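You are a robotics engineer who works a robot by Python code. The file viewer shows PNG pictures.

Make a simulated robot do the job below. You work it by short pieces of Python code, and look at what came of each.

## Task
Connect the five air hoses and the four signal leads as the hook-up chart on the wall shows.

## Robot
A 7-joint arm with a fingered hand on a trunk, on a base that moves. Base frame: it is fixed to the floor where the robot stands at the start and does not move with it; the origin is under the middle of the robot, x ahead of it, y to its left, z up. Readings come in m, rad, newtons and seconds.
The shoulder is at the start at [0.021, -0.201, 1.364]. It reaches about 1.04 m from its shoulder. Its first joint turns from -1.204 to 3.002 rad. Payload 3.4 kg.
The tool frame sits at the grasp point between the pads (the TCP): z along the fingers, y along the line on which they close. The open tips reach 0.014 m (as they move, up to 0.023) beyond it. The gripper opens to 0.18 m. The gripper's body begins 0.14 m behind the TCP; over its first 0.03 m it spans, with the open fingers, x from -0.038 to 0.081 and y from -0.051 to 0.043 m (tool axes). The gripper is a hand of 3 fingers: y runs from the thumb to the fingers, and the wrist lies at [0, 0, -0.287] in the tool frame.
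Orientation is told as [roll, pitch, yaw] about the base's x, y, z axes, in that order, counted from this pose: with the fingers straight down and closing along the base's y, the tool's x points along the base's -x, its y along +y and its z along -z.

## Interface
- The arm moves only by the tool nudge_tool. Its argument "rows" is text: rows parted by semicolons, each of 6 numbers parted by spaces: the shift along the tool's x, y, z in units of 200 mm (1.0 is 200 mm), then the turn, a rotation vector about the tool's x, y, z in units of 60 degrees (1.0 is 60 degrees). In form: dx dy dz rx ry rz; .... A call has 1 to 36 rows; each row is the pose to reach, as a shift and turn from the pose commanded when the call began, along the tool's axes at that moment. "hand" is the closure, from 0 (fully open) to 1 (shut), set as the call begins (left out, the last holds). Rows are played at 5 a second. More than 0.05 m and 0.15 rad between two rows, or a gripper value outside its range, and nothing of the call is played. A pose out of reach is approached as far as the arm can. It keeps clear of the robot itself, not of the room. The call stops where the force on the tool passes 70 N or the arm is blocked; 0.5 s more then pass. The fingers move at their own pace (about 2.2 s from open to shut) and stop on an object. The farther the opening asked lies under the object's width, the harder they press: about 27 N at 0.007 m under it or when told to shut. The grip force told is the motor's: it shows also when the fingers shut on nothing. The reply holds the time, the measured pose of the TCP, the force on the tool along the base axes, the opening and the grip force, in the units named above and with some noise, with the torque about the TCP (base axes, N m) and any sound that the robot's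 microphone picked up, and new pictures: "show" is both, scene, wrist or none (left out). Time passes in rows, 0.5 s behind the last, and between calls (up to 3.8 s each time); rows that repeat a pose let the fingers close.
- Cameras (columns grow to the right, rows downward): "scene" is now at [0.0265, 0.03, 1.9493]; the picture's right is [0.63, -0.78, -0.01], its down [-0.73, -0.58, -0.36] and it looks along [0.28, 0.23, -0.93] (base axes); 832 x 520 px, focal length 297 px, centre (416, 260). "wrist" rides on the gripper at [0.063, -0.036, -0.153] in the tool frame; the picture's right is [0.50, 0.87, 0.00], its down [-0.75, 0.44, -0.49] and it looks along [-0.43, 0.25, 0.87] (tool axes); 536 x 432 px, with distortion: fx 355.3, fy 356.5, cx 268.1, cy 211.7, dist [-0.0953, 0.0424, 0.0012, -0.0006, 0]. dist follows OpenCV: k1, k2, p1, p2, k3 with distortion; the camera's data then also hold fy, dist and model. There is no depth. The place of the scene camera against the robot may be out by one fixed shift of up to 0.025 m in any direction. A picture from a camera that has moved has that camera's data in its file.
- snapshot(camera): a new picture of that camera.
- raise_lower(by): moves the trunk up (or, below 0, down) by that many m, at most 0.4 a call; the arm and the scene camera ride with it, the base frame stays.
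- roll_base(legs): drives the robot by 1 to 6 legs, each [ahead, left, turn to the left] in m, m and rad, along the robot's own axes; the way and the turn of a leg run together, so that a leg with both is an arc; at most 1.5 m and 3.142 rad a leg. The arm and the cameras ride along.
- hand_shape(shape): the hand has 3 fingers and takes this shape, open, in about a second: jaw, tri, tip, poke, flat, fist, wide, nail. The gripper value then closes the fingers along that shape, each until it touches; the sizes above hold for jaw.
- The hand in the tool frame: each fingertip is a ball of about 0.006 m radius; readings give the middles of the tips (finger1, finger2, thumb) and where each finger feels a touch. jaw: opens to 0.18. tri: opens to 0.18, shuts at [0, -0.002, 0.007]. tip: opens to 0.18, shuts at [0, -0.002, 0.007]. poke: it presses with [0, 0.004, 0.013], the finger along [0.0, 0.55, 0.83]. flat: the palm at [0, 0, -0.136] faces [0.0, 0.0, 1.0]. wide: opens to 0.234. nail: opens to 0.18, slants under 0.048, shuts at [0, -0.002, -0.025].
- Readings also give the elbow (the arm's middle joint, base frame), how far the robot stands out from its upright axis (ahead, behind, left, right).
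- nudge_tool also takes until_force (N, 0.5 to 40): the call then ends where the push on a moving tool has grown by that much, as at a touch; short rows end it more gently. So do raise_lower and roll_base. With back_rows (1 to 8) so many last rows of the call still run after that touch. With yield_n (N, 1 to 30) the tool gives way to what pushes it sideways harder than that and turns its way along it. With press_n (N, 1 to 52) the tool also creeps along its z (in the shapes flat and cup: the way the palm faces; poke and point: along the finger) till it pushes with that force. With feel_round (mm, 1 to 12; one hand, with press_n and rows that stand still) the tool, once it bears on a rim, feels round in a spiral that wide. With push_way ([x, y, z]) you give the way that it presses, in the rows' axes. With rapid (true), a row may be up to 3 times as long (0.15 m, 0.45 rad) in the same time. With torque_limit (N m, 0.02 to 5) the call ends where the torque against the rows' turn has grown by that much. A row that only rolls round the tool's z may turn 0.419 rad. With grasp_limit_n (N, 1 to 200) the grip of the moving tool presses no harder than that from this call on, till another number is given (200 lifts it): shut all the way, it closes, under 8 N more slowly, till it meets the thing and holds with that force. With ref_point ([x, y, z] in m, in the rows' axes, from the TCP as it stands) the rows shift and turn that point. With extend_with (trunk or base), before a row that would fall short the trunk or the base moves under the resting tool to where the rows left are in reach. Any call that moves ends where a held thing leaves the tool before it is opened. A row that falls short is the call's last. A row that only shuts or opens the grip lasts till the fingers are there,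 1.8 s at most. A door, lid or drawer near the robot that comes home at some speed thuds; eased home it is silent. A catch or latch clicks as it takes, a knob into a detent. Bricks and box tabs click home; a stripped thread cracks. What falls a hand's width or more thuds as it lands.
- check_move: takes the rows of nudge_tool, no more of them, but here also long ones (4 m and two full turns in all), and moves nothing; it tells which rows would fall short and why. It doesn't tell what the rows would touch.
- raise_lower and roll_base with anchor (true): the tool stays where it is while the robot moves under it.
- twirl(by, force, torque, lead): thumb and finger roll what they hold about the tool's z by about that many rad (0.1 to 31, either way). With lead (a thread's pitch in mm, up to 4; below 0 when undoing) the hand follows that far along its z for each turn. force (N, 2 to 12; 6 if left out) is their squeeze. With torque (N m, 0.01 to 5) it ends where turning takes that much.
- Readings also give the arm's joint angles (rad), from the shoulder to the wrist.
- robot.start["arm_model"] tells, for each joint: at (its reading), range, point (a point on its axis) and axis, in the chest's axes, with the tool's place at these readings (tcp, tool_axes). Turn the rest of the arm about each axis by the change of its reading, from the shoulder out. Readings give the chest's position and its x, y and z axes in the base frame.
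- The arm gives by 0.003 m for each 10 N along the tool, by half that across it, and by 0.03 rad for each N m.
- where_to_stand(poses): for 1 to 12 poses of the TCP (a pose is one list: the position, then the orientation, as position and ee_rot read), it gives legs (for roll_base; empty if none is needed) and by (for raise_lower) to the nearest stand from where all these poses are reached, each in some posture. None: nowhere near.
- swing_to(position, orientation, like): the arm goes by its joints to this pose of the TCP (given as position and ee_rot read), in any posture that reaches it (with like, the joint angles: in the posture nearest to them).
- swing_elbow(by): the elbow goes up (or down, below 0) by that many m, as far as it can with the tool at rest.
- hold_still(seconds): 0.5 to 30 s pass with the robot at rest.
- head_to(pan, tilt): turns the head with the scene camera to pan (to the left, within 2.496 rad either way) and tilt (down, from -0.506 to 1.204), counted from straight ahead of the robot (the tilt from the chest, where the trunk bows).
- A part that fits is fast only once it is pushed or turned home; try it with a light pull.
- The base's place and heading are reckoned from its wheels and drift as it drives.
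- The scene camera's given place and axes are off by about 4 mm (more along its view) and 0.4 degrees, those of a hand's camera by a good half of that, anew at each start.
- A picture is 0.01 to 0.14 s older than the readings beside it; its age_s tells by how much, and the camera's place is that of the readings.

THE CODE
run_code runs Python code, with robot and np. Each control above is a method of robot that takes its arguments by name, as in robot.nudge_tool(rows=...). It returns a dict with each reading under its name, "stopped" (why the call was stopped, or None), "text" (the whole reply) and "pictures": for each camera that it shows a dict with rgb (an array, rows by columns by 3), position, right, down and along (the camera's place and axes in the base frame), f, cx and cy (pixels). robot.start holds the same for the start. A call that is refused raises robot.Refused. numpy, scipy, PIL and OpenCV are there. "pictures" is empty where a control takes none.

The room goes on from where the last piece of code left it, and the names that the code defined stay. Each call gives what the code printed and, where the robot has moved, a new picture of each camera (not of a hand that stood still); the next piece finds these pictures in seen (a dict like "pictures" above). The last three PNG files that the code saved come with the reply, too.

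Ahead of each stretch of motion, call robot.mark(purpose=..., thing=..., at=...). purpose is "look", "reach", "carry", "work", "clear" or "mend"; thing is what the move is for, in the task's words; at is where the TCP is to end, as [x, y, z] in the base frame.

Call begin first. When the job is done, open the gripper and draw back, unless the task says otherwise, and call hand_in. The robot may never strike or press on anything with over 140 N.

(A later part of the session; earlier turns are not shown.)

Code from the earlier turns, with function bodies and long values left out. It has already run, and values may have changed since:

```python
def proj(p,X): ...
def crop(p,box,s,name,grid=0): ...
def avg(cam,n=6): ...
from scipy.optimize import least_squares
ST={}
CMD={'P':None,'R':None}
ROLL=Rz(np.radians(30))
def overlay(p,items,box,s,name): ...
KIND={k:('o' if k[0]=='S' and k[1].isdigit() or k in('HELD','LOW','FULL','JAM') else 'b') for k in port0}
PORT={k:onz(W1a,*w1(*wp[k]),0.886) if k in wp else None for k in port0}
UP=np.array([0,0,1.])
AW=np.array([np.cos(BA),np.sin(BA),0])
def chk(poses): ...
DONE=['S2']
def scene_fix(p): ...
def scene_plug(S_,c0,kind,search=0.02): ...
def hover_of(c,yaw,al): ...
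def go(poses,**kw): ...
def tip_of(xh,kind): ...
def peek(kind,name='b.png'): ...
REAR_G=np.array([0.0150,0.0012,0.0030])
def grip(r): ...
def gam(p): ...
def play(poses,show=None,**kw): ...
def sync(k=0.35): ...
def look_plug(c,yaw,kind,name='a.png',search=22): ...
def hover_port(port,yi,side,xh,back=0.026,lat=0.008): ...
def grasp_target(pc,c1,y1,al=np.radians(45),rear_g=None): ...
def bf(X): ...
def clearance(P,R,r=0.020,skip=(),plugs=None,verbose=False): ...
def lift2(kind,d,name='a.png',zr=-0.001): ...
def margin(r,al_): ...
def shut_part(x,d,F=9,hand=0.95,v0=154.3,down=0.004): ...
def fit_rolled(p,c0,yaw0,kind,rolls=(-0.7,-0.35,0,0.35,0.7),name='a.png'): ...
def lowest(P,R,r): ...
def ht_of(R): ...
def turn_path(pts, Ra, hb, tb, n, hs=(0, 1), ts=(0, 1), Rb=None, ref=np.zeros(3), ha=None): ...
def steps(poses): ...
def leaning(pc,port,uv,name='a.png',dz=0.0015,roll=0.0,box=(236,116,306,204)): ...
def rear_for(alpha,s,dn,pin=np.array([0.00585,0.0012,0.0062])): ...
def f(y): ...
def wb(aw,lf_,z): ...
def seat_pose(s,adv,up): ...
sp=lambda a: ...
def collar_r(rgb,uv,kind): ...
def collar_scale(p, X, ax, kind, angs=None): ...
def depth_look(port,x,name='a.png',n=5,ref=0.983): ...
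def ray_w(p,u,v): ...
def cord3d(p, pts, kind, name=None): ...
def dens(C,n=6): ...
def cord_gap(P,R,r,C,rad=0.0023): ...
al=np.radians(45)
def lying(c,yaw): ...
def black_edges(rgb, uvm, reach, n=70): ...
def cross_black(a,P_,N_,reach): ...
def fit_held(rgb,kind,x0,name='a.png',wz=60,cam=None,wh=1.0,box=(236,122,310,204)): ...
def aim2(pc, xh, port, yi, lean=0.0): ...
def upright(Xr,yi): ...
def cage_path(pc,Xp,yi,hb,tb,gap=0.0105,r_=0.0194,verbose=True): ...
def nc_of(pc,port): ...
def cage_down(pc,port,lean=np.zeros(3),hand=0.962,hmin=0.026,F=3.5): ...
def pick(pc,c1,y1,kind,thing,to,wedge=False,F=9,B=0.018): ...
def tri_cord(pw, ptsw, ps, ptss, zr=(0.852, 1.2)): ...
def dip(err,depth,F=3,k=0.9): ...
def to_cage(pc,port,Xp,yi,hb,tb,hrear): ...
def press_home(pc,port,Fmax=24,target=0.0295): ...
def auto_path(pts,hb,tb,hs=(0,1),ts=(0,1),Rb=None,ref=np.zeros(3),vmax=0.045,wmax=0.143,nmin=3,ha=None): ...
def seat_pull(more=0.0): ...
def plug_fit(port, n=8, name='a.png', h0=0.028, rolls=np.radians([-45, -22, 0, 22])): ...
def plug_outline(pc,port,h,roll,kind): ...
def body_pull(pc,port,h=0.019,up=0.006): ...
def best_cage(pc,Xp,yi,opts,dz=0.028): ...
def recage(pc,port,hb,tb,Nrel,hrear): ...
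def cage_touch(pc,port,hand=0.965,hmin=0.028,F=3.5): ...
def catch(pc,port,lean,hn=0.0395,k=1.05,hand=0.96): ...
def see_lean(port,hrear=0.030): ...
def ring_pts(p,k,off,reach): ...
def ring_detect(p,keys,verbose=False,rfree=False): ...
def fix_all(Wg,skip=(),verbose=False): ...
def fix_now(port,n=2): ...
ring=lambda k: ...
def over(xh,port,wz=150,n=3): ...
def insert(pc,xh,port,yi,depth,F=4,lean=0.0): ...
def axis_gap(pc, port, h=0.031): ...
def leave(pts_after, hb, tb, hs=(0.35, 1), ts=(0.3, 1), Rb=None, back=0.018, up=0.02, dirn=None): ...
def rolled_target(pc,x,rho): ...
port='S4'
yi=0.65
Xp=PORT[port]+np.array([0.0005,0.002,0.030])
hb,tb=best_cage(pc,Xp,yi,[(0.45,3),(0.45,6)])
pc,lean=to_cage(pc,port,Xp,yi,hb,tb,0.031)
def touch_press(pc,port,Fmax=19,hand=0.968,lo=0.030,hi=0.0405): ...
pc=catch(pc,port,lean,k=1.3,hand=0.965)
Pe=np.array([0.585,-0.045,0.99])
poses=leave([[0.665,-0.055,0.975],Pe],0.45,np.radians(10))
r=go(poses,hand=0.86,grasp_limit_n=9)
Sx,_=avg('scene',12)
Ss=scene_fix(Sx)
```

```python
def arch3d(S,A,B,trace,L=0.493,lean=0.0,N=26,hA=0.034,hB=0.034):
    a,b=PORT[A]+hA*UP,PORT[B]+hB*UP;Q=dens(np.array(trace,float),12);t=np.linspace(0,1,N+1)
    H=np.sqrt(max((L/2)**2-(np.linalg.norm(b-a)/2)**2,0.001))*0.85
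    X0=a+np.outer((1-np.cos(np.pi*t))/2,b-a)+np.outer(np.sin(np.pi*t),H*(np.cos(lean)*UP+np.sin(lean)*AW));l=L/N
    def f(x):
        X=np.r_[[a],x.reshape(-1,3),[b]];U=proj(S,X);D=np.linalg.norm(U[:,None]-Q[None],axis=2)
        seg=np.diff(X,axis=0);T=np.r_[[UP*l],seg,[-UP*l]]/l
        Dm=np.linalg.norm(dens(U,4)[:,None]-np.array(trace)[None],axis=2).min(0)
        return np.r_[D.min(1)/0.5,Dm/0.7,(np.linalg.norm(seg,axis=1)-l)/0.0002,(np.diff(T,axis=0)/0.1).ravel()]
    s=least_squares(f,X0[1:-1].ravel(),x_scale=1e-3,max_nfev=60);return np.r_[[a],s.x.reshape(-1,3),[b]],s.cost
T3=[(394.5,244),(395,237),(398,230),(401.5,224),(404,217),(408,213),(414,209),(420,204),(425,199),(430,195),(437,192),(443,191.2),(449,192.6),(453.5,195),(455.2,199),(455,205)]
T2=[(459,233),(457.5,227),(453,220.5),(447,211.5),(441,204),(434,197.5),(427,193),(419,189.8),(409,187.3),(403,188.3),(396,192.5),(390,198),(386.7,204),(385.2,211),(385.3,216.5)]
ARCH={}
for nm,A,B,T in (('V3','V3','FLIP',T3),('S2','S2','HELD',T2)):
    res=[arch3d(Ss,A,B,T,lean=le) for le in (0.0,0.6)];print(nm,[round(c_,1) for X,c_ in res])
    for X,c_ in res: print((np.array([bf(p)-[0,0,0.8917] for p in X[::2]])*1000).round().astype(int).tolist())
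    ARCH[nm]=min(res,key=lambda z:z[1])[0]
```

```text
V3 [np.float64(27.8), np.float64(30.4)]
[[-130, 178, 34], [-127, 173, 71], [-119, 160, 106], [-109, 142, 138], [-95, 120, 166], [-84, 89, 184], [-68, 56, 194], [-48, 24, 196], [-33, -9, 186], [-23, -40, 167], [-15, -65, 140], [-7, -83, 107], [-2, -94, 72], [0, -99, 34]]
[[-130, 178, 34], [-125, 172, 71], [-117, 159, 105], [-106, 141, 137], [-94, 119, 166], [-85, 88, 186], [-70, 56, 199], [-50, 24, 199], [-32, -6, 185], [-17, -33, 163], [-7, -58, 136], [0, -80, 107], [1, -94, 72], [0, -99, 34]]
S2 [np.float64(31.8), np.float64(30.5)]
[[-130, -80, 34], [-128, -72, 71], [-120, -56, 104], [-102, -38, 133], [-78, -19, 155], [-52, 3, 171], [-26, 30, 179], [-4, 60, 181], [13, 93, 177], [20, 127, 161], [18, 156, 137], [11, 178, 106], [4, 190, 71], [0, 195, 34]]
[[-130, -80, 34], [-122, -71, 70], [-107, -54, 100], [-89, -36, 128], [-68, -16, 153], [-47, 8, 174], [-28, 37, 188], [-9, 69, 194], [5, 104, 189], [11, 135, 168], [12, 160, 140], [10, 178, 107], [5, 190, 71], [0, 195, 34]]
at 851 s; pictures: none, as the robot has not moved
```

```python
BL=[scene_plug(Ss,np.array(c),'b',0.014) for c in [(0.437,0.445),(0.410,0.425),(0.379,0.430),(0.346,0.435)]]
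for b in BL: print(b[0],round(b[1]+np.pi/2,3))
c=BL[0][0];yaw=BL[0][1]+np.pi/2
Pa,Rk,Pk=hover_of(c,yaw,al);P0=CMD['P'].copy();hb,tb=ht_of(Rk)
poses=auto_path([P0,[0.52,0.13,1.0],Pa+[0.015,-0.09,0.045],Pa],hb,tb,hs=(0,0.88),ts=(0.15,1),Rb=Rk)
robot.mark(purpose='reach',thing='left plug of the air hose for V1',at=list(Pk))
print(len(poses),chk(poses+[(Pk,Rk)]))
r=go(poses,hand=0.86,grasp_limit_n=9);sync();grip(r)
pc,c1,y1=look_plug(c,yaw,'b',search=16)
x=fit_rolled(pc,c1,y1,'b',rolls=(-0.35,0,0.35),name='a.png')
```

```text
[0.4405 0.4497 0.857 ] 1.655
[0.4097 0.4259 0.857 ] 1.68
[0.3779 0.4302 0.857 ] 1.694
[0.3461 0.4342 0.857 ] 1.686
23 every row is in reach
grip [-0.5, 1.5, 0.6] 0.0258 0.0 tips [[8.8, 17.2, 6.9], [-18.1, -0.3, 7.2], [9.0, -15.6, 6.9]] touch [] None None
plug [0.4386 0.4519 0.8566] 1.681 res 0.18 61 ports []
plug [0.4385 0.4533 0.856 ] yaw 1.681 roll/pitch [-0.1 -1.4] 61
at 856 s; pictures: scene, wrist, a.png
```

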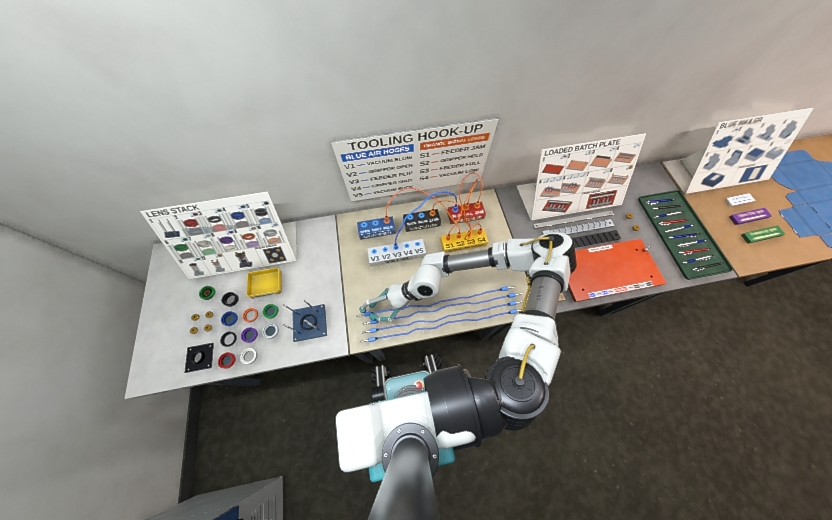

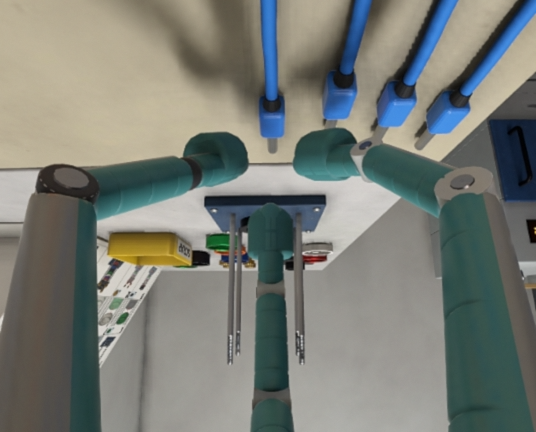

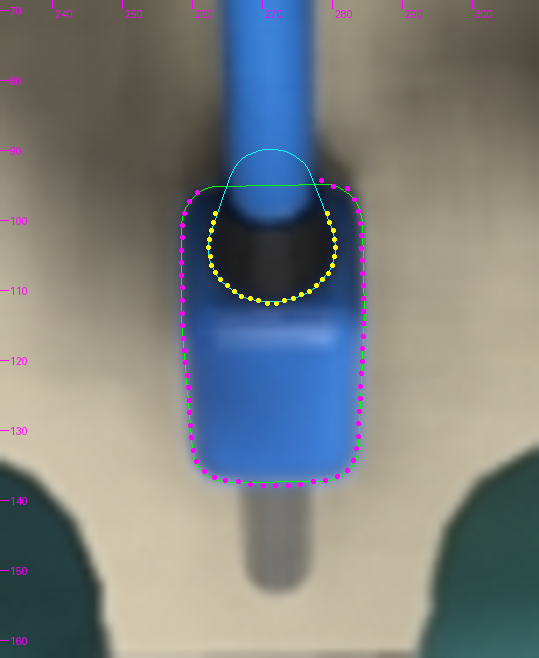

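```python
xh,d=pick(pc,c1,y1,'b','air hose plug','V1',wedge=False,F=12)
if xh is not None:
    port='V1';yi=-0.35
    Ph,Rh,Pin=hover_port(port,yi,1,xh,back=0.016,lat=0.0);hb,tb=ht_of(Rh);P0=CMD['P'].copy()
    poses=auto_path([P0,P0+[0.045,-0.015,0.055],Ph+[-0.07,0.01,0.025],Ph],hb,tb,hs=(0.05,0.75),ts=(0.1,0.95),Rb=Rh,vmax=0.03,wmax=0.125)
    tp=tip_of(xh,'b');print(len(poses),np.array([bf(P+R@ROLL.T@tp) for P,R in poses])[-8:].round(3).tolist())
    r=go(poses);sync();grip(r)
    pc,xh1,err=over(xh,port)
```

```text
stop stopped in row 5:  of 6 off [0.0027 0.0018 0.0051] [[0.031, 0.0154, -0.0027], None, None]
before shut: rear [0.019  0.0014 0.0071] [45.1 -0.1 -0.4] 0.09 116 30
not shut
at 858 s; pictures: scene, wrist, b.png
```

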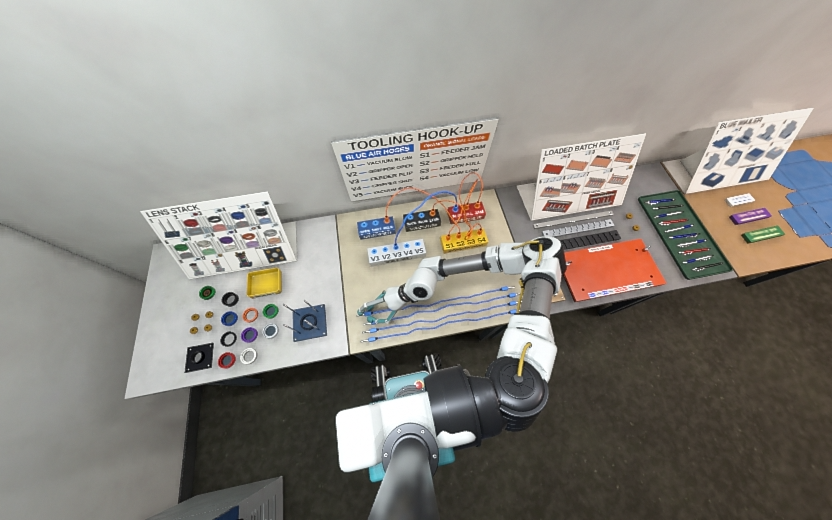

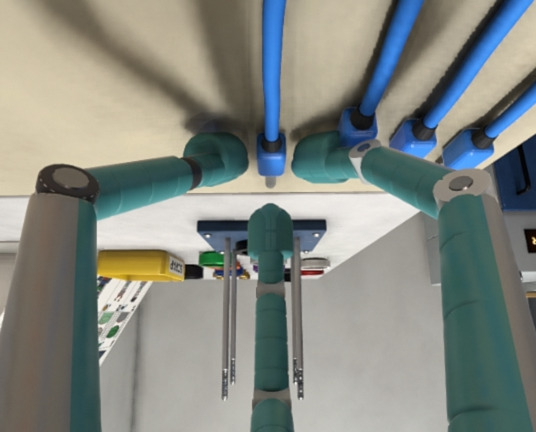

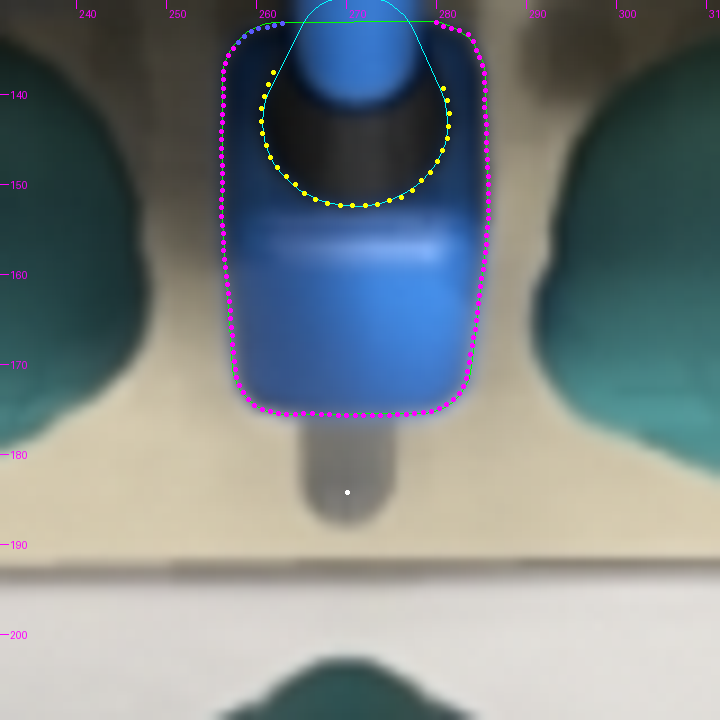

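```python
Wa,_=avg('wrist',4)
from PIL import Image
Image.fromarray(np.clip(gam(Wa)['rgb'] if isinstance(gam(Wa),dict) else gam(Wa),0,255).astype(np.uint8)).resize((1072,864),Image.LANCZOS).save('a.png')
Pk,Rk,d=grasp_target(pc,c1,y1)
print(Pk,ST['P'],CMD['P'],d)
print(ST['r']['text'])
```

```text
[0.438  0.4568 0.87  ] [0.4427 0.4464 0.8751] [0.44   0.4446 0.8751] [-0.1103  0.9939  0.    ]
time: 858.3
position: [0.4427, 0.4464, 0.8751]
ee_rot: [0.469, -0.657, 0.991]
force: [1.1, 0.1, 2.2]
torque: [-0.01, 0.01, 0.0]
width: 0.0255
gripper_force: 0.1
shape: jaw
fingertips: [[0.0146, 0.0099, 0.0071], [-0.0158, 0.0088, 0.0072], [0.0, -0.018, 0.0069]]
touch: [[0.031, 0.0154, -0.0027], -, -]
joint angles: [1.216, 0.707, -1.965, 1.854, -1.581, 0.346, 1.48]
elbow: [0.4562, -0.0742, 1.2334]
joints allow a turn about the tool's z of: [5.061, -4.363]
trunk travel left (down, up): [-0.461, 0.081]
robot x, y, heading: [0.0962, 0.3128, 0.127]
stands out: [0.47, 0.286, 0.258, 0.513]
chest position: [0.0987, 0.3086, 1.3555]
chest axes: [[0.992, 0.1265, -0.006], [-0.1265, 0.992, 0.0039], [0.0064, -0.0031, 1.0]]
head pan, tilt: [-0.199, 1.15]
stopped in row 5: the force on the tool changed by as much as was asked; the commanded pose now lies on the row's line, as far along as the tool got
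at 858 s; pictures: a.png
```

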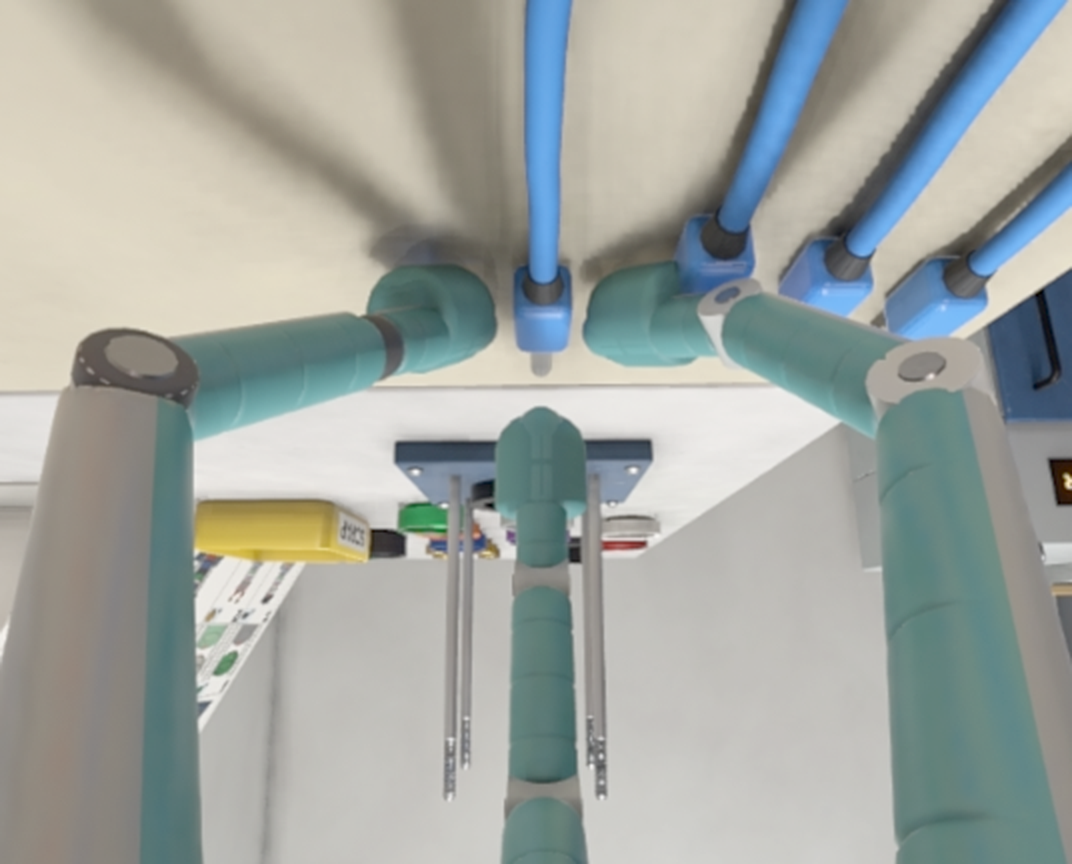

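```python
Pk=np.r_[CMD['P'][:2],0.870];Rk=CMD['R']
robot.mark(purpose='reach',thing='left plug of the second air hose',at=Pk.tolist())
prof=[(0.005,0.0065),(0.011,0.0055),(0.014,0.003),(0.013,0.0018),(0.009,0.0016),(0.005,0.0014),(0.002,0.001),(0,0.0006),(0,-0.0014),(0,-0.0036),(0,-0.0058)]
poses=[(Pk+b*d+h*UP,Rk) for b,h in prof]
r=play(poses,until_force=3);off=ST['P']-Pk
if r['stopped']: CMD['R']=Rk
print(r['stopped'],off,r.get('touch'),r['force'])
x=peek('b','b.png')
```

```text
stopped in row 5: the force on the tool changed by as much as was asked; the commanded pose now lies on the row's line, as far along as the tool got [-0.0004  0.0158  0.0034] [[0.0367, 0.0193, -0.0088], None, None] [-0.4, 0.5, 1.2]
before shut: rear [0.0163 0.0008 0.0028] [16.5 -2.   0.4] 0.29 99 0
at 860 s; pictures: scene, wrist, b.png
```

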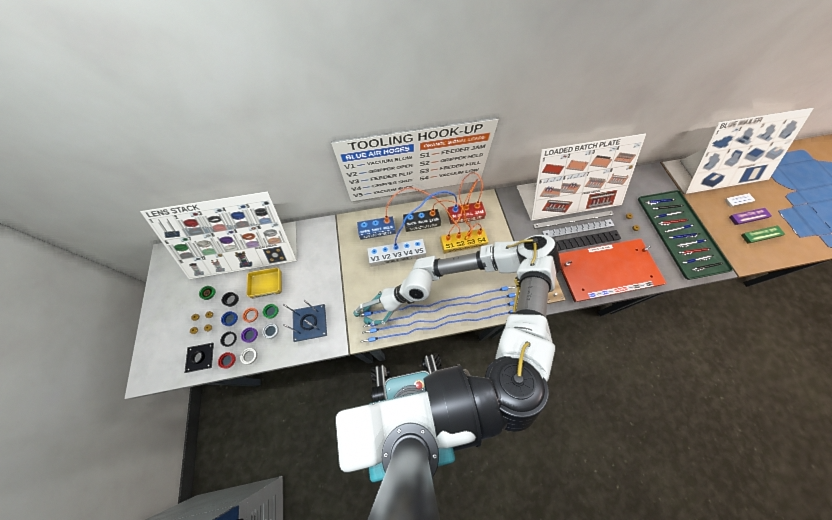

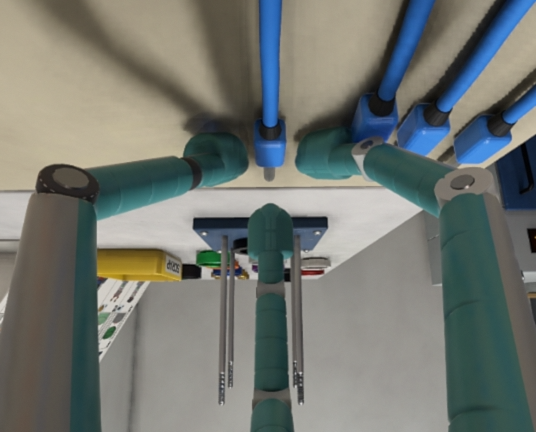

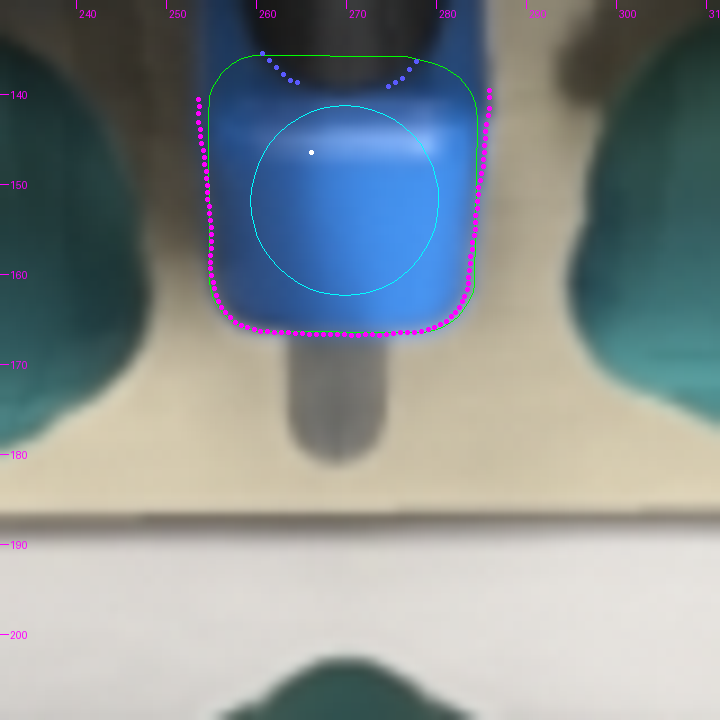

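```python
lf=np.array([d[1],-d[0],0]);print(lf)
Pk=Pk+0.008*lf+0.002*d
robot.mark(purpose='mend',thing='left plug of the second air hose',at=Pk.tolist())
prof=[(0.013,-0.007,0.0045),(0.012,-0.004,0.004),(0.010,-0.001,0.003),(0.006,0.001,0.002),(0.002,0.001,0.0014),(0,0,0.0006),(0,0,-0.0014),(0,0,-0.0036),(0,0,-0.0058)]
poses=[(Pk+b*d+l*lf+h*UP,Rk) for b,l,h in prof]
r=play(poses,until_force=4,hand=0.88);off=ST['P']-Pk
if r['stopped']: CMD['R']=Rk
print(r['stopped'],off,r.get('touch'),r['force'])
x=peek('b','b.png')
```

```text
[0.9939 0.1103 0.    ]
stopped in row 9: the force on the tool changed by as much as was asked; the commanded pose now lies on the row's line, as far along as the tool got [ 0.002  -0.0013 -0.001 ] [[0.0158, 0.0044, 0.015], None, [0.0038, -0.0182, 0.014]] [1.0, -0.6, 2.6]
before shut: rear [0.013  0.0028 0.0042] [45.1 -4.5  4.8] 0.39 90 31
at 862 s; pictures: scene, wrist, b.png
```

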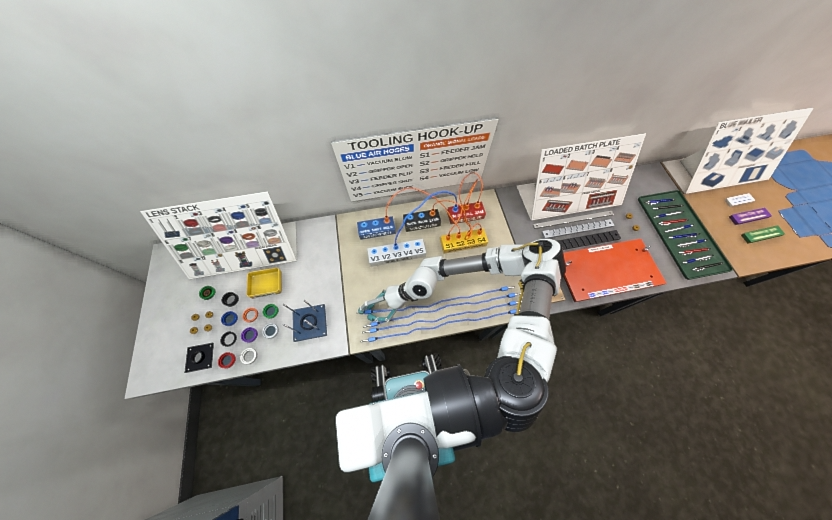

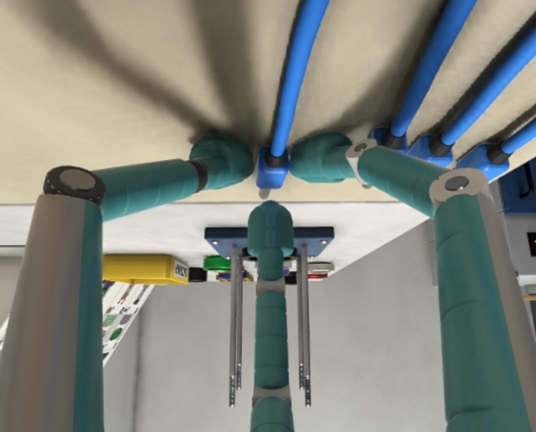

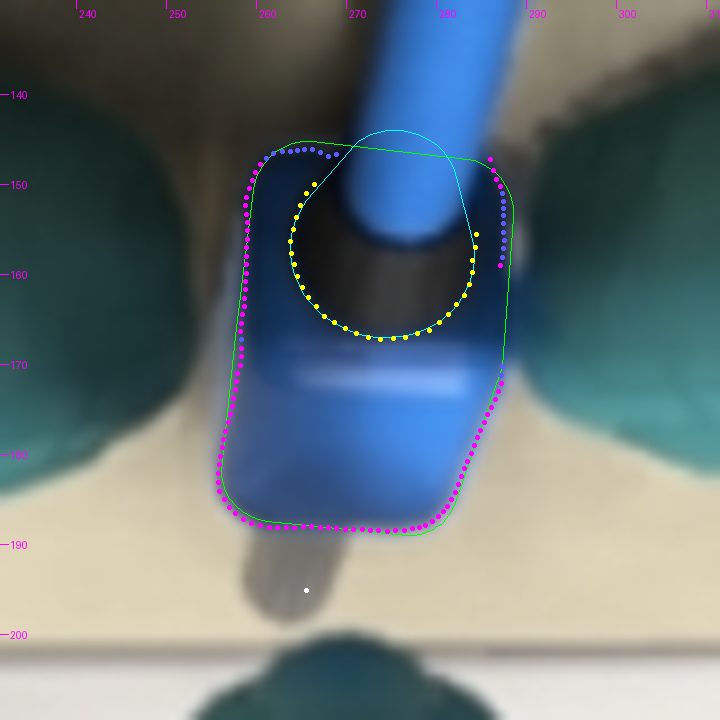

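```python
print(REAR_G, CMD['P'], ST['P'])
CMD['P']=np.r_[ST['P'][:2],ST['P'][2]+0.0005]
r=shut_part(x,d,F=12);m_=margin(r,np.radians(43))
if m_ is not None and m_>=3:
    robot.mark(purpose='carry',thing='second air hose to V1',at=list(PORT['V1']+0.03*UP))
    xh,Wb=lift2('b',d,None);print('margin',margin(ST['r'],xh[3]))
    xh=fit_held(Wb['rgb'],'b',xh,'a.png',wz=150)
```

```text
[0.015  0.0012 0.003 ] [0.4497 0.4462 0.869 ] [0.4497 0.4462 0.869 ]
shift [-0.002   0.0035  0.    ]
grip [1.2, 0.8, 4.1] 0.0154 12.1 tips [[4.7, 12.2, 6.0], [-8.3, -0.0, 5.4], [5.7, -9.5, 5.5]] touch [[5.1, 8.1, 5.9], [-5.9, 0.8, 9.3], [6.1, -6.0, 6.3]] None None
margin 6.2
grip [-0.2, 0.4, 0.7] 0.0153 8.5 tips [[6.0, 11.4, 6.0], [-7.5, 0.4, 4.3], [6.6, -11.2, 6.3]] touch [[6.2, 7.5, 6.4], [-4.5, 2.2, 8.6], [6.6, -6.6, 6.5]] None None
held [ 0.016   0.0017 -0.0012] [45.2 -1.9 -5.6] [-0.0237 -0.0002  0.0382] [np.float64(0.18357637041947328), 35, 29]
margin 6.2
rear [ 0.0168  0.0016 -0.0034] [44.6 -1.7 -5.1] tip [-0.0226 -0.0001  0.0364] res [0.32, 0.18, 0.24] 36 41 8
at 866 s; pictures: scene, wrist, a.png
```

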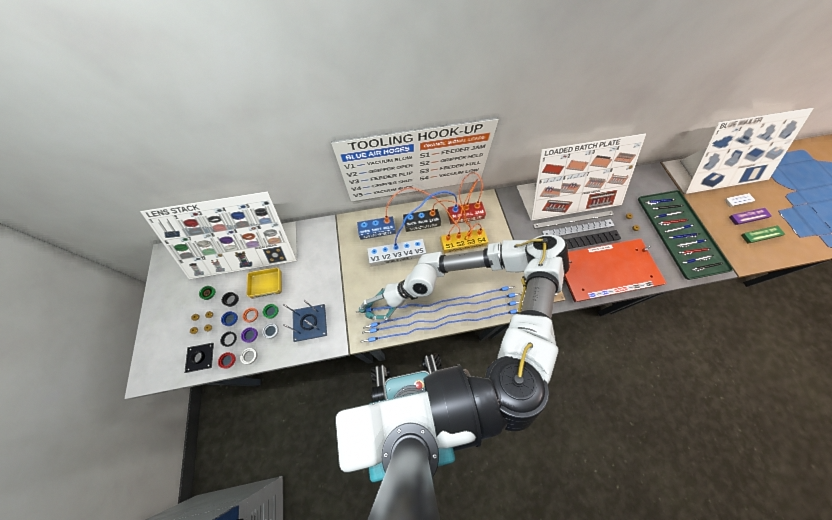

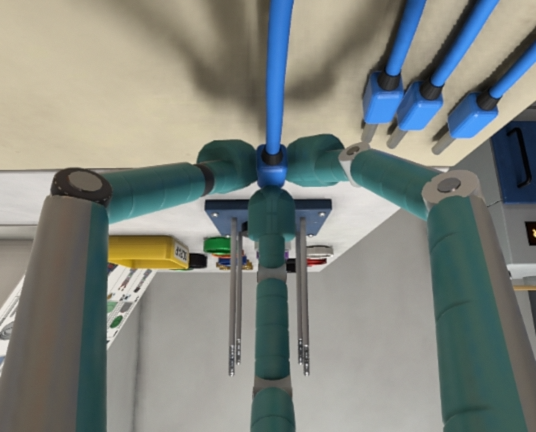

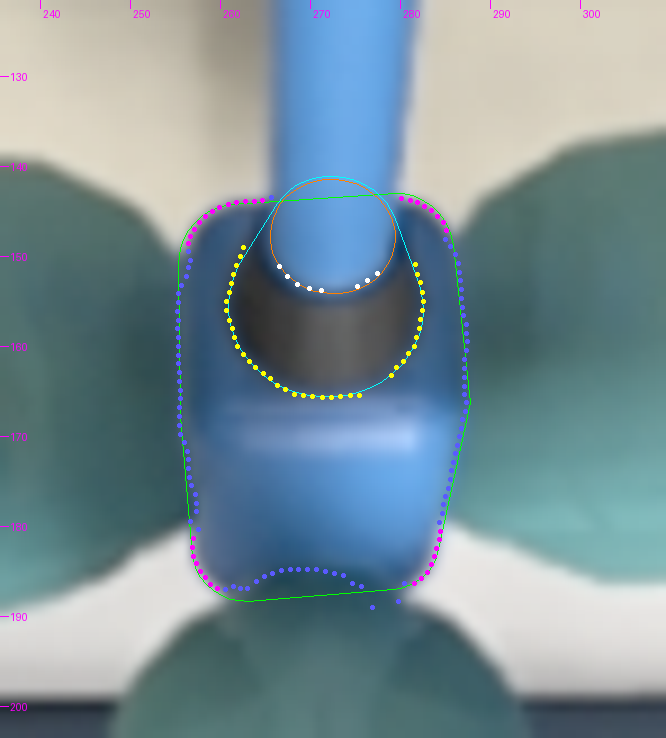

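```python
port='V1';yi=-0.35
Ph,Rh,Pin=hover_port(port,yi,1,xh,back=0.016,lat=0)
hb,tb=ht_of(Rh);P0=CMD['P'].copy()
poses=auto_path([P0,P0+[0.045,-0.015,0.055],Ph+[-0.07,0.01,0.025],Ph],hb,tb,hs=(0.05,0.75),Rb=Rh)
print(len(poses),chk(poses),ht_of(CMD['R']),hb,tb,Ph,Pin)
print([round(lowest(P,R,0.014) if False else 0,3) for P,R in poses[:1]])
```

```text
21 every row is in reach (-1.4602930664655298, -0.7853981633974484) -0.35 0.7790551374006363 [0.6557 0.428  0.9495] [0.6745 0.4211 0.9035]
[0]
at 866 s; pictures: scene, wrist
```

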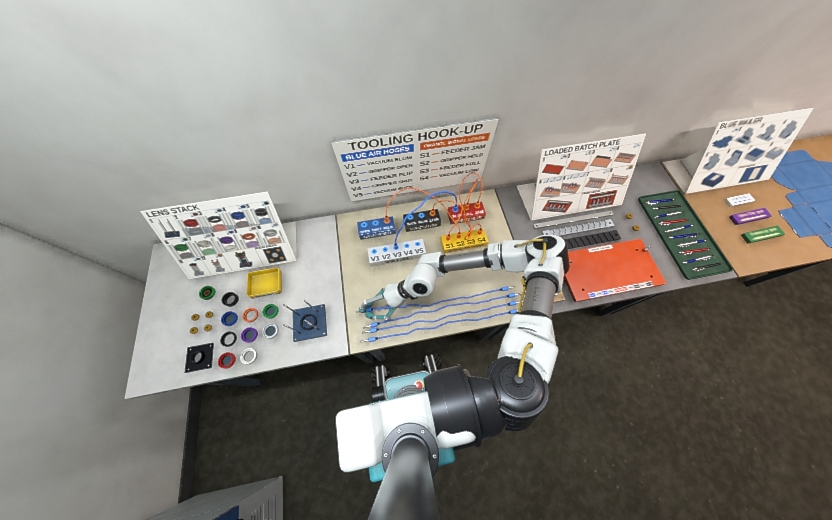

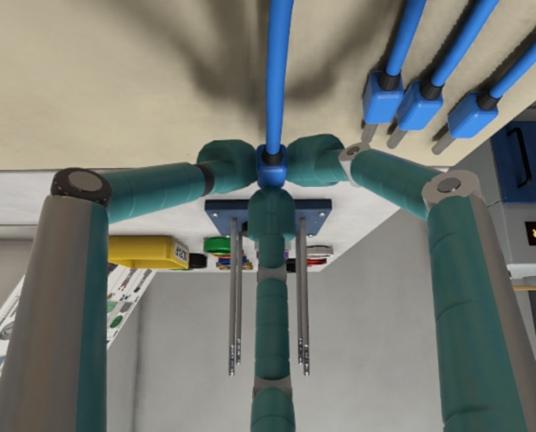

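```python
robot.mark(purpose='carry',thing='second air hose to V1',at=Pin.tolist())
r=go(poses);grip(r)
pc,xh1,err=over(xh,port)
```

```text
grip [0.1, -0.1, -0.1] 0.0152 8.6 tips [[4.8, 11.8, 6.4], [-8.2, 0.1, 4.9], [6.6, -11.2, 6.3]] touch [[6.3, 6.9, 5.9], [-4.7, -0.2, 8.8], [6.8, -7.3, 6.3]] None None
rear [ 0.0155  0.0026 -0.0016] [43.4 -4.7 -0.7] tip [-0.0228 -0.002   0.039 ] res [0.13, 0.18, 0.35] 26 44 10
['V4', 'V5', 'OPEN', 'SHUT', 'V2', 'V3'] tip [-0.0176  0.0085  0.0108] rear [-0.0193  0.0062  0.0667]
at 872 s; pictures: scene, wrist, a.png
```

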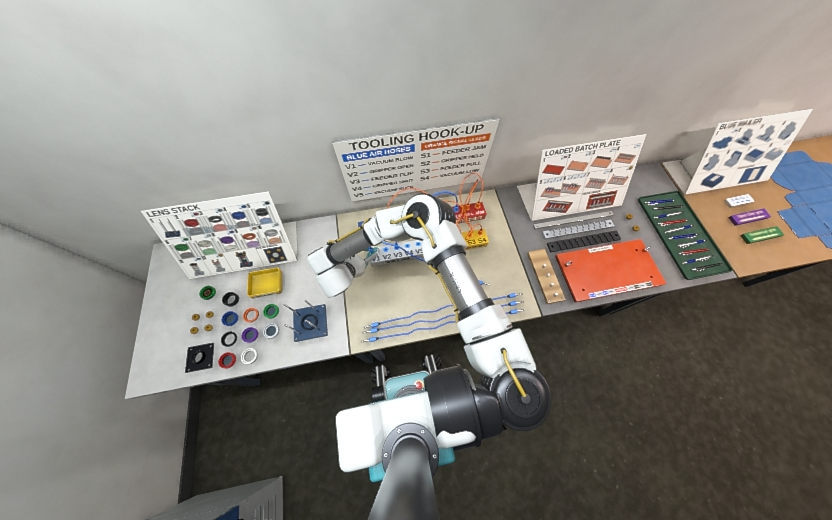

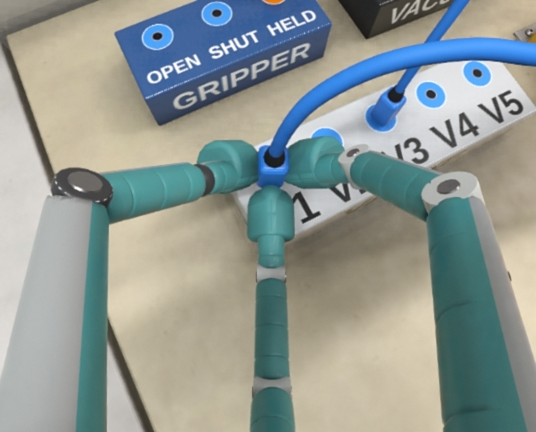

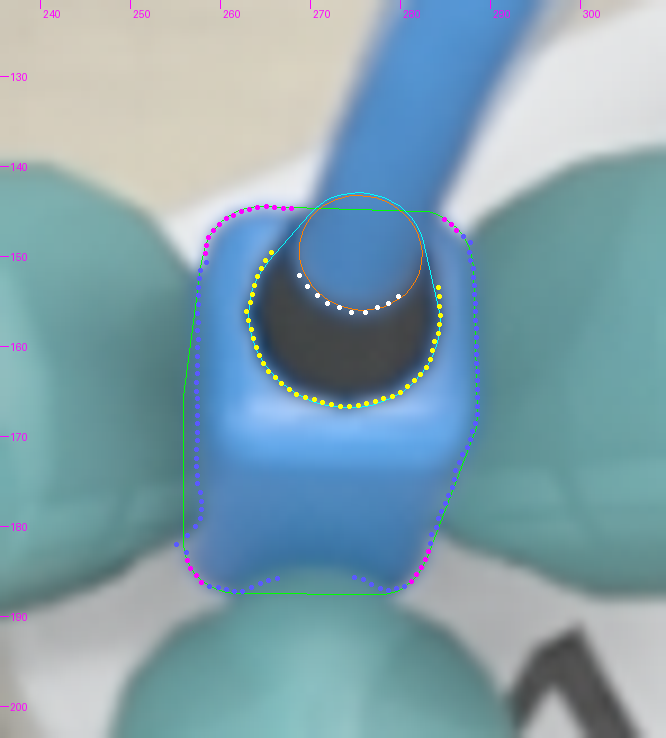

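```python
pc,xh,r=insert(pc,xh1,port,yi,0.020,F=3)
```

```text
grip [0.4, 1.0, -0.6] 0.0149 8.2 tips [[4.8, 11.8, 6.4], [-8.4, -0.2, 6.3], [6.6, -11.2, 6.3]] touch [[6.1, 7.9, 6.5], [-4.8, 0.8, 9.9], [6.4, -6.3, 6.1]] None None
rear [ 0.0152  0.0027 -0.0017] [41.9 -4.7 -1.3] tip [-0.022  -0.0019  0.0399] res [0.38, 0.14, 0.26] 24 43 10
['V4', 'V5', 'OPEN', 'SHUT', 'V3'] collar [0.5 0.2] err [0.0008 0.0005 0.0064]
grip [0.4, -0.5, -0.6] 0.0155 11.9 tips [[6.2, 10.7, 6.1], [-6.7, 1.1, 4.6], [6.6, -11.2, 6.3]] touch [[6.7, 7.1, 5.4], [-4.8, -1.4, 11.2], [6.7, -6.6, 5.5]] stopped in row 9: the force on the tool changed by as much as was asked; the commanded pose now lies on the row's line, as far along as the tool got None
depth 0.0157 lat [-0.0019 -0.0002]
collar [-2.  -1.4]
[ 0.0154  0.0028 -0.0017] [43.1 -5.5 -0.7] tip [-0.0003  0.0002 -0.0145]
at 876 s; pictures: scene, wrist, a.png, b.png
```

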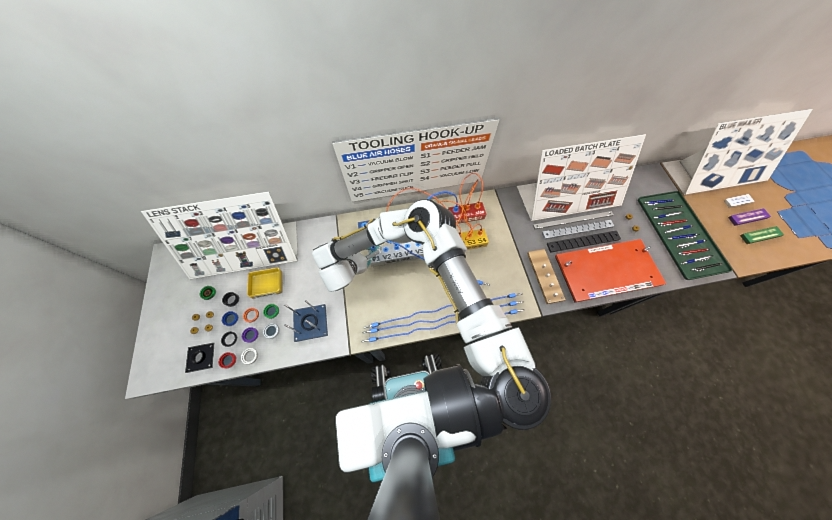

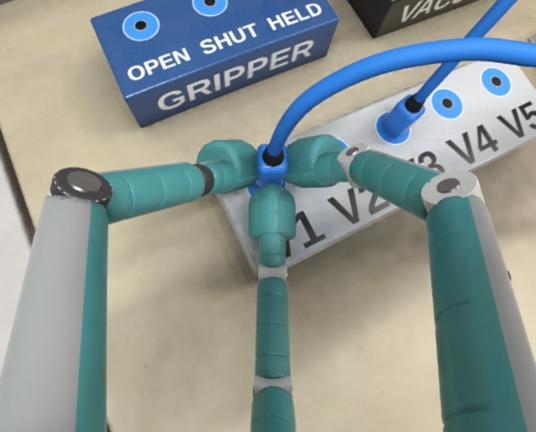

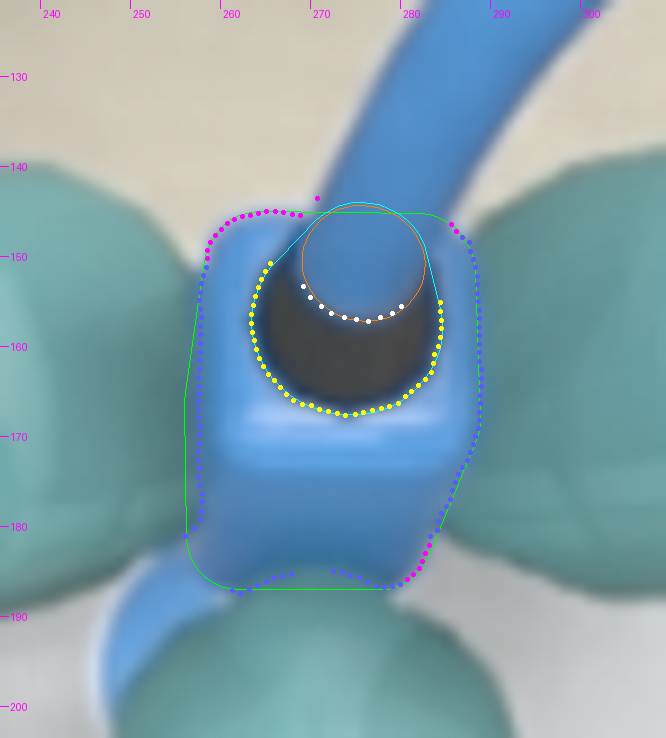

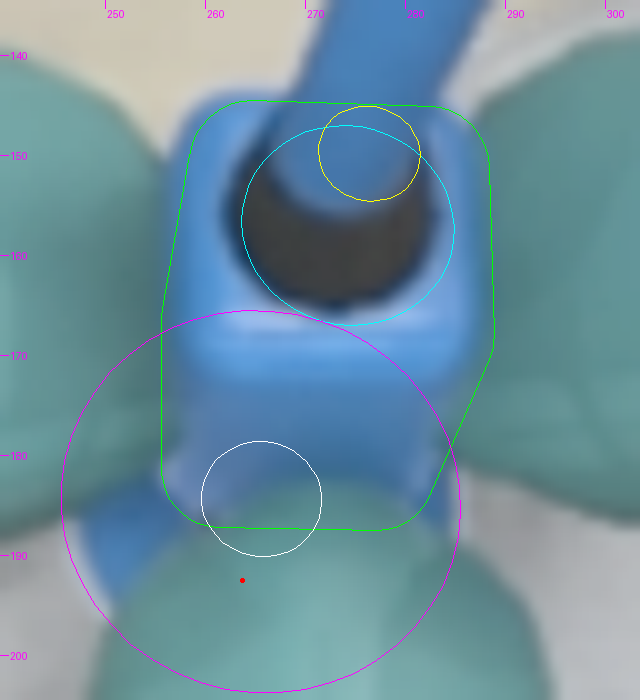

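```python
print({k:np.array(v).shape for k,v in ARCH.items()}, {k:(bf(PORT[k])*1000).round(0) for k in ['V1','V2','V3','V4','V5','OPEN','SHUT','HELD','SUCK','BLOW','LOW','FLIP']})
Xp=PORT[port]+[0,0,0.044]
for hb in (-0.35,-0.6,-0.8,-1.0):
    ps=cage_path(pc,Xp,yi,hb,0.0,verbose=False);P,R=ps[-1]
    print(hb,chk(ps+[(P-0.028*UP,R)])[:40],[(k,cord_gap(P-0.025*UP,R,0.012,np.array(C))) for k,C in ARCH.items()],clearance(P-0.025*UP,R,0.012))
```

```text
{'V3': (27, 3), 'S2': (27, 3)} {'V1': array([-130.,  266.,  892.]), 'V2': array([-130.,  222.,  892.]), 'V3': array([-130.,  178.,  892.]), 'V4': array([-130.,  134.,  892.]), 'V5': array([-130.,   90.,  892.]), 'OPEN': array([  0., 291., 892.]), 'SHUT': array([  0., 243., 892.]), 'HELD': array([  0., 195., 892.]), 'SUCK': array([  0.,  96., 892.]), 'BLOW': array([  0.,  48., 892.]), 'LOW': array([  0.,   0., 892.]), 'FLIP': array([ -0., -99., 892.])}
-0.35 every row is in reach [('V3', ('f1 mid', 0.0331)), ('S2', ('camera', 0.101))] (0.0241, 'f1 nose / block')
-0.6 every row is in reach [('V3', ('f1 mid', 0.0368)), ('S2', ('camera', 0.0987))] (0.0241, 'f1 nose / block')
-0.8 every row is in reach [('V3', ('f1 mid', 0.044)), ('S2', ('camera', 0.1013))] (0.0241, 'f1 nose / block')
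-1.0 every row is in reach [('V3', ('f1 mid', 0.0526)), ('S2', ('th mid', 0.098))] (0.0241, 'f1 nose / block')
at 876 s; pictures: scene, wrist
```

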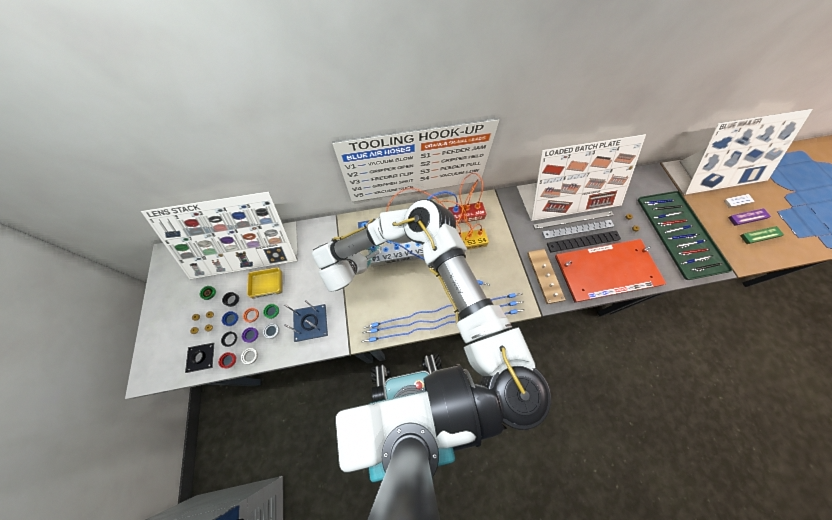

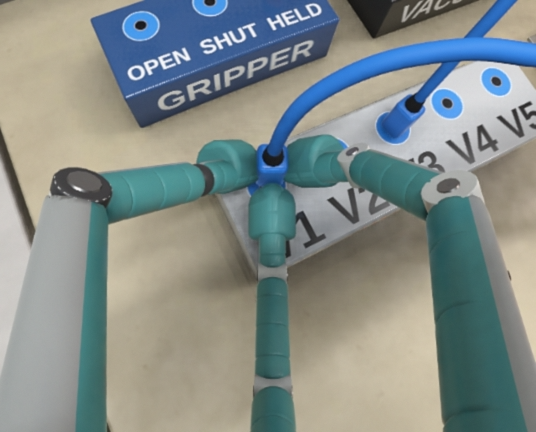

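```python
hb,tb=best_cage(pc,Xp,yi,[(-1.0,0)])
pc,lean=to_cage(pc,port,Xp,yi,hb,tb,0.042)
```

```text
cage -1.0 0
12 every row is in reach [0.0001, 0.0002, 0.0002, 0.0005, 0.0016, 0.0028, 0.0025, 0.0029, 0.0044, 0.0065, 0.0076, 0.0082] (0.0037, 'f2 thimble / block')
grip [0.6, 0.8, -0.1] 0.0252 0.0 tips [[9.3, 16.0, 6.9], [-18.8, 0.9, 7.4], [9.6, -16.7, 6.2]] touch [] None None
['V2', 'OPEN', 'V1'] lean [-0.0019 -0.0002  0.    ] NC [-0.0007  0.0003  0.0551]
at 879 s; pictures: scene, wrist, a.png
```

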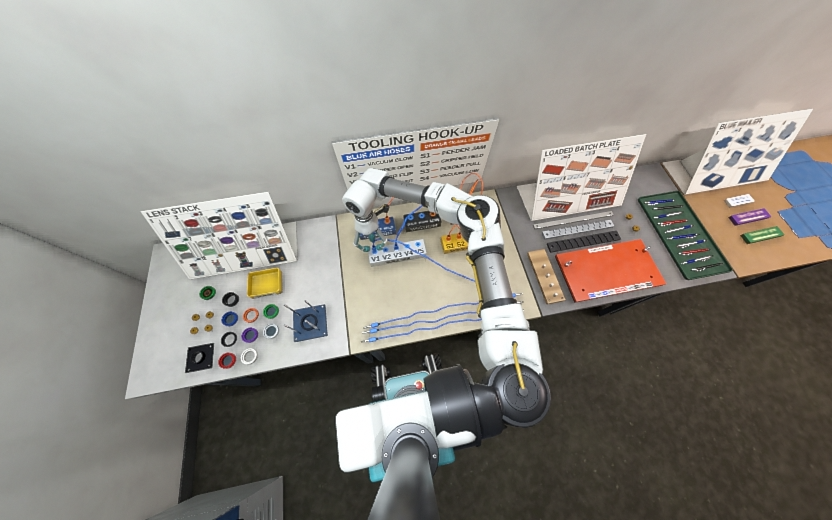

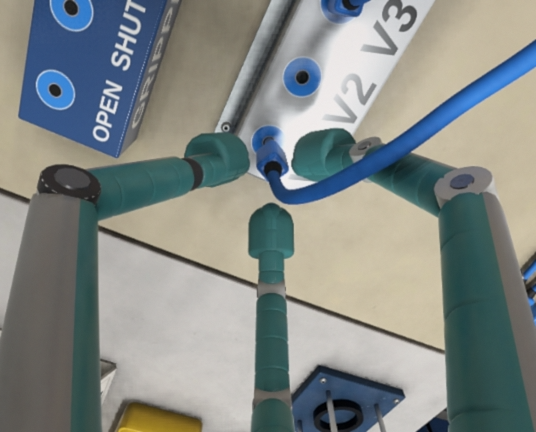

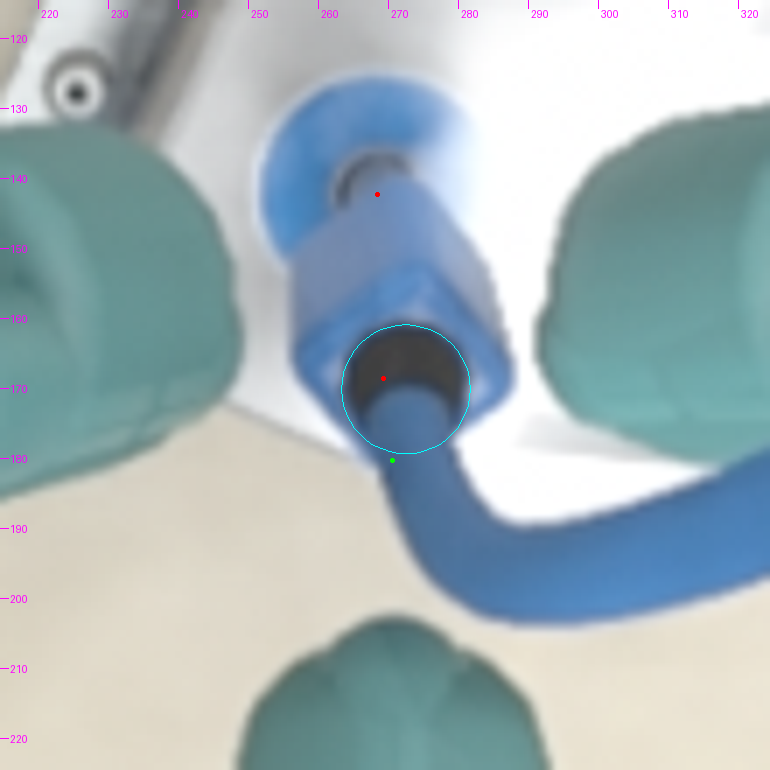

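```python
pc=cage_down(pc,port,lean*0.5)
e=nc_of(pc,port)
if 0.044<e[2]<0.056 and np.hypot(*e[:2])<0.004:
    r=press_home(pc,port)
```

```text
grip [-0.1, 0.6, 0.2] 0.0069 0.0 tips [[4.5, 7.9, 7.0], [-7.1, 0.3, 4.9], [4.3, -7.3, 6.7]] touch [] None None
grip [-0.9, 0.6, 0.5] 0.0057 0.8 tips [[4.7, 9.7, 7.6], [-8.9, 0.4, 7.8], [4.3, -7.3, 6.7]] touch [[2.0, 4.8, 8.3], None, [1.4, -1.8, 9.4]] stopped in row 5: the force on the tool changed by as much as was asked; the commanded pose now lies on the row's line, as far along as the tool got None
['V2', 'OPEN', 'V1'] NC [-0.0008  0.0011  0.0485]
0.009 NC [-1.9  0.8 42.6] [0.0, 0.5, 4.0] None None
0.018 NC [-0.7  0.7 38.8] [1.1, 0.9, 12.2] None None
0.024 NC [-1.6  0.9 31.8] [1.4, -0.5, 10.0] None None
0.027 NC [-1.1  2.  28.9] [1.1, 0.2, 11.7] snap None
grip [1.1, 0.2, 11.7] 0.0066 1.0 tips [[4.7, 9.7, 7.6], [-9.0, -0.1, 6.5], [4.3, -7.3, 6.7]] touch [[3.5, 6.2, 9.5], [-8.1, -0.4, 13.5], [2.8, -5.3, 11.8]] None snap
['OPEN', 'V1'] NC [-0.0006  0.0019  0.0292]
at 886 s; pictures: scene, wrist, a.png, b.png
```

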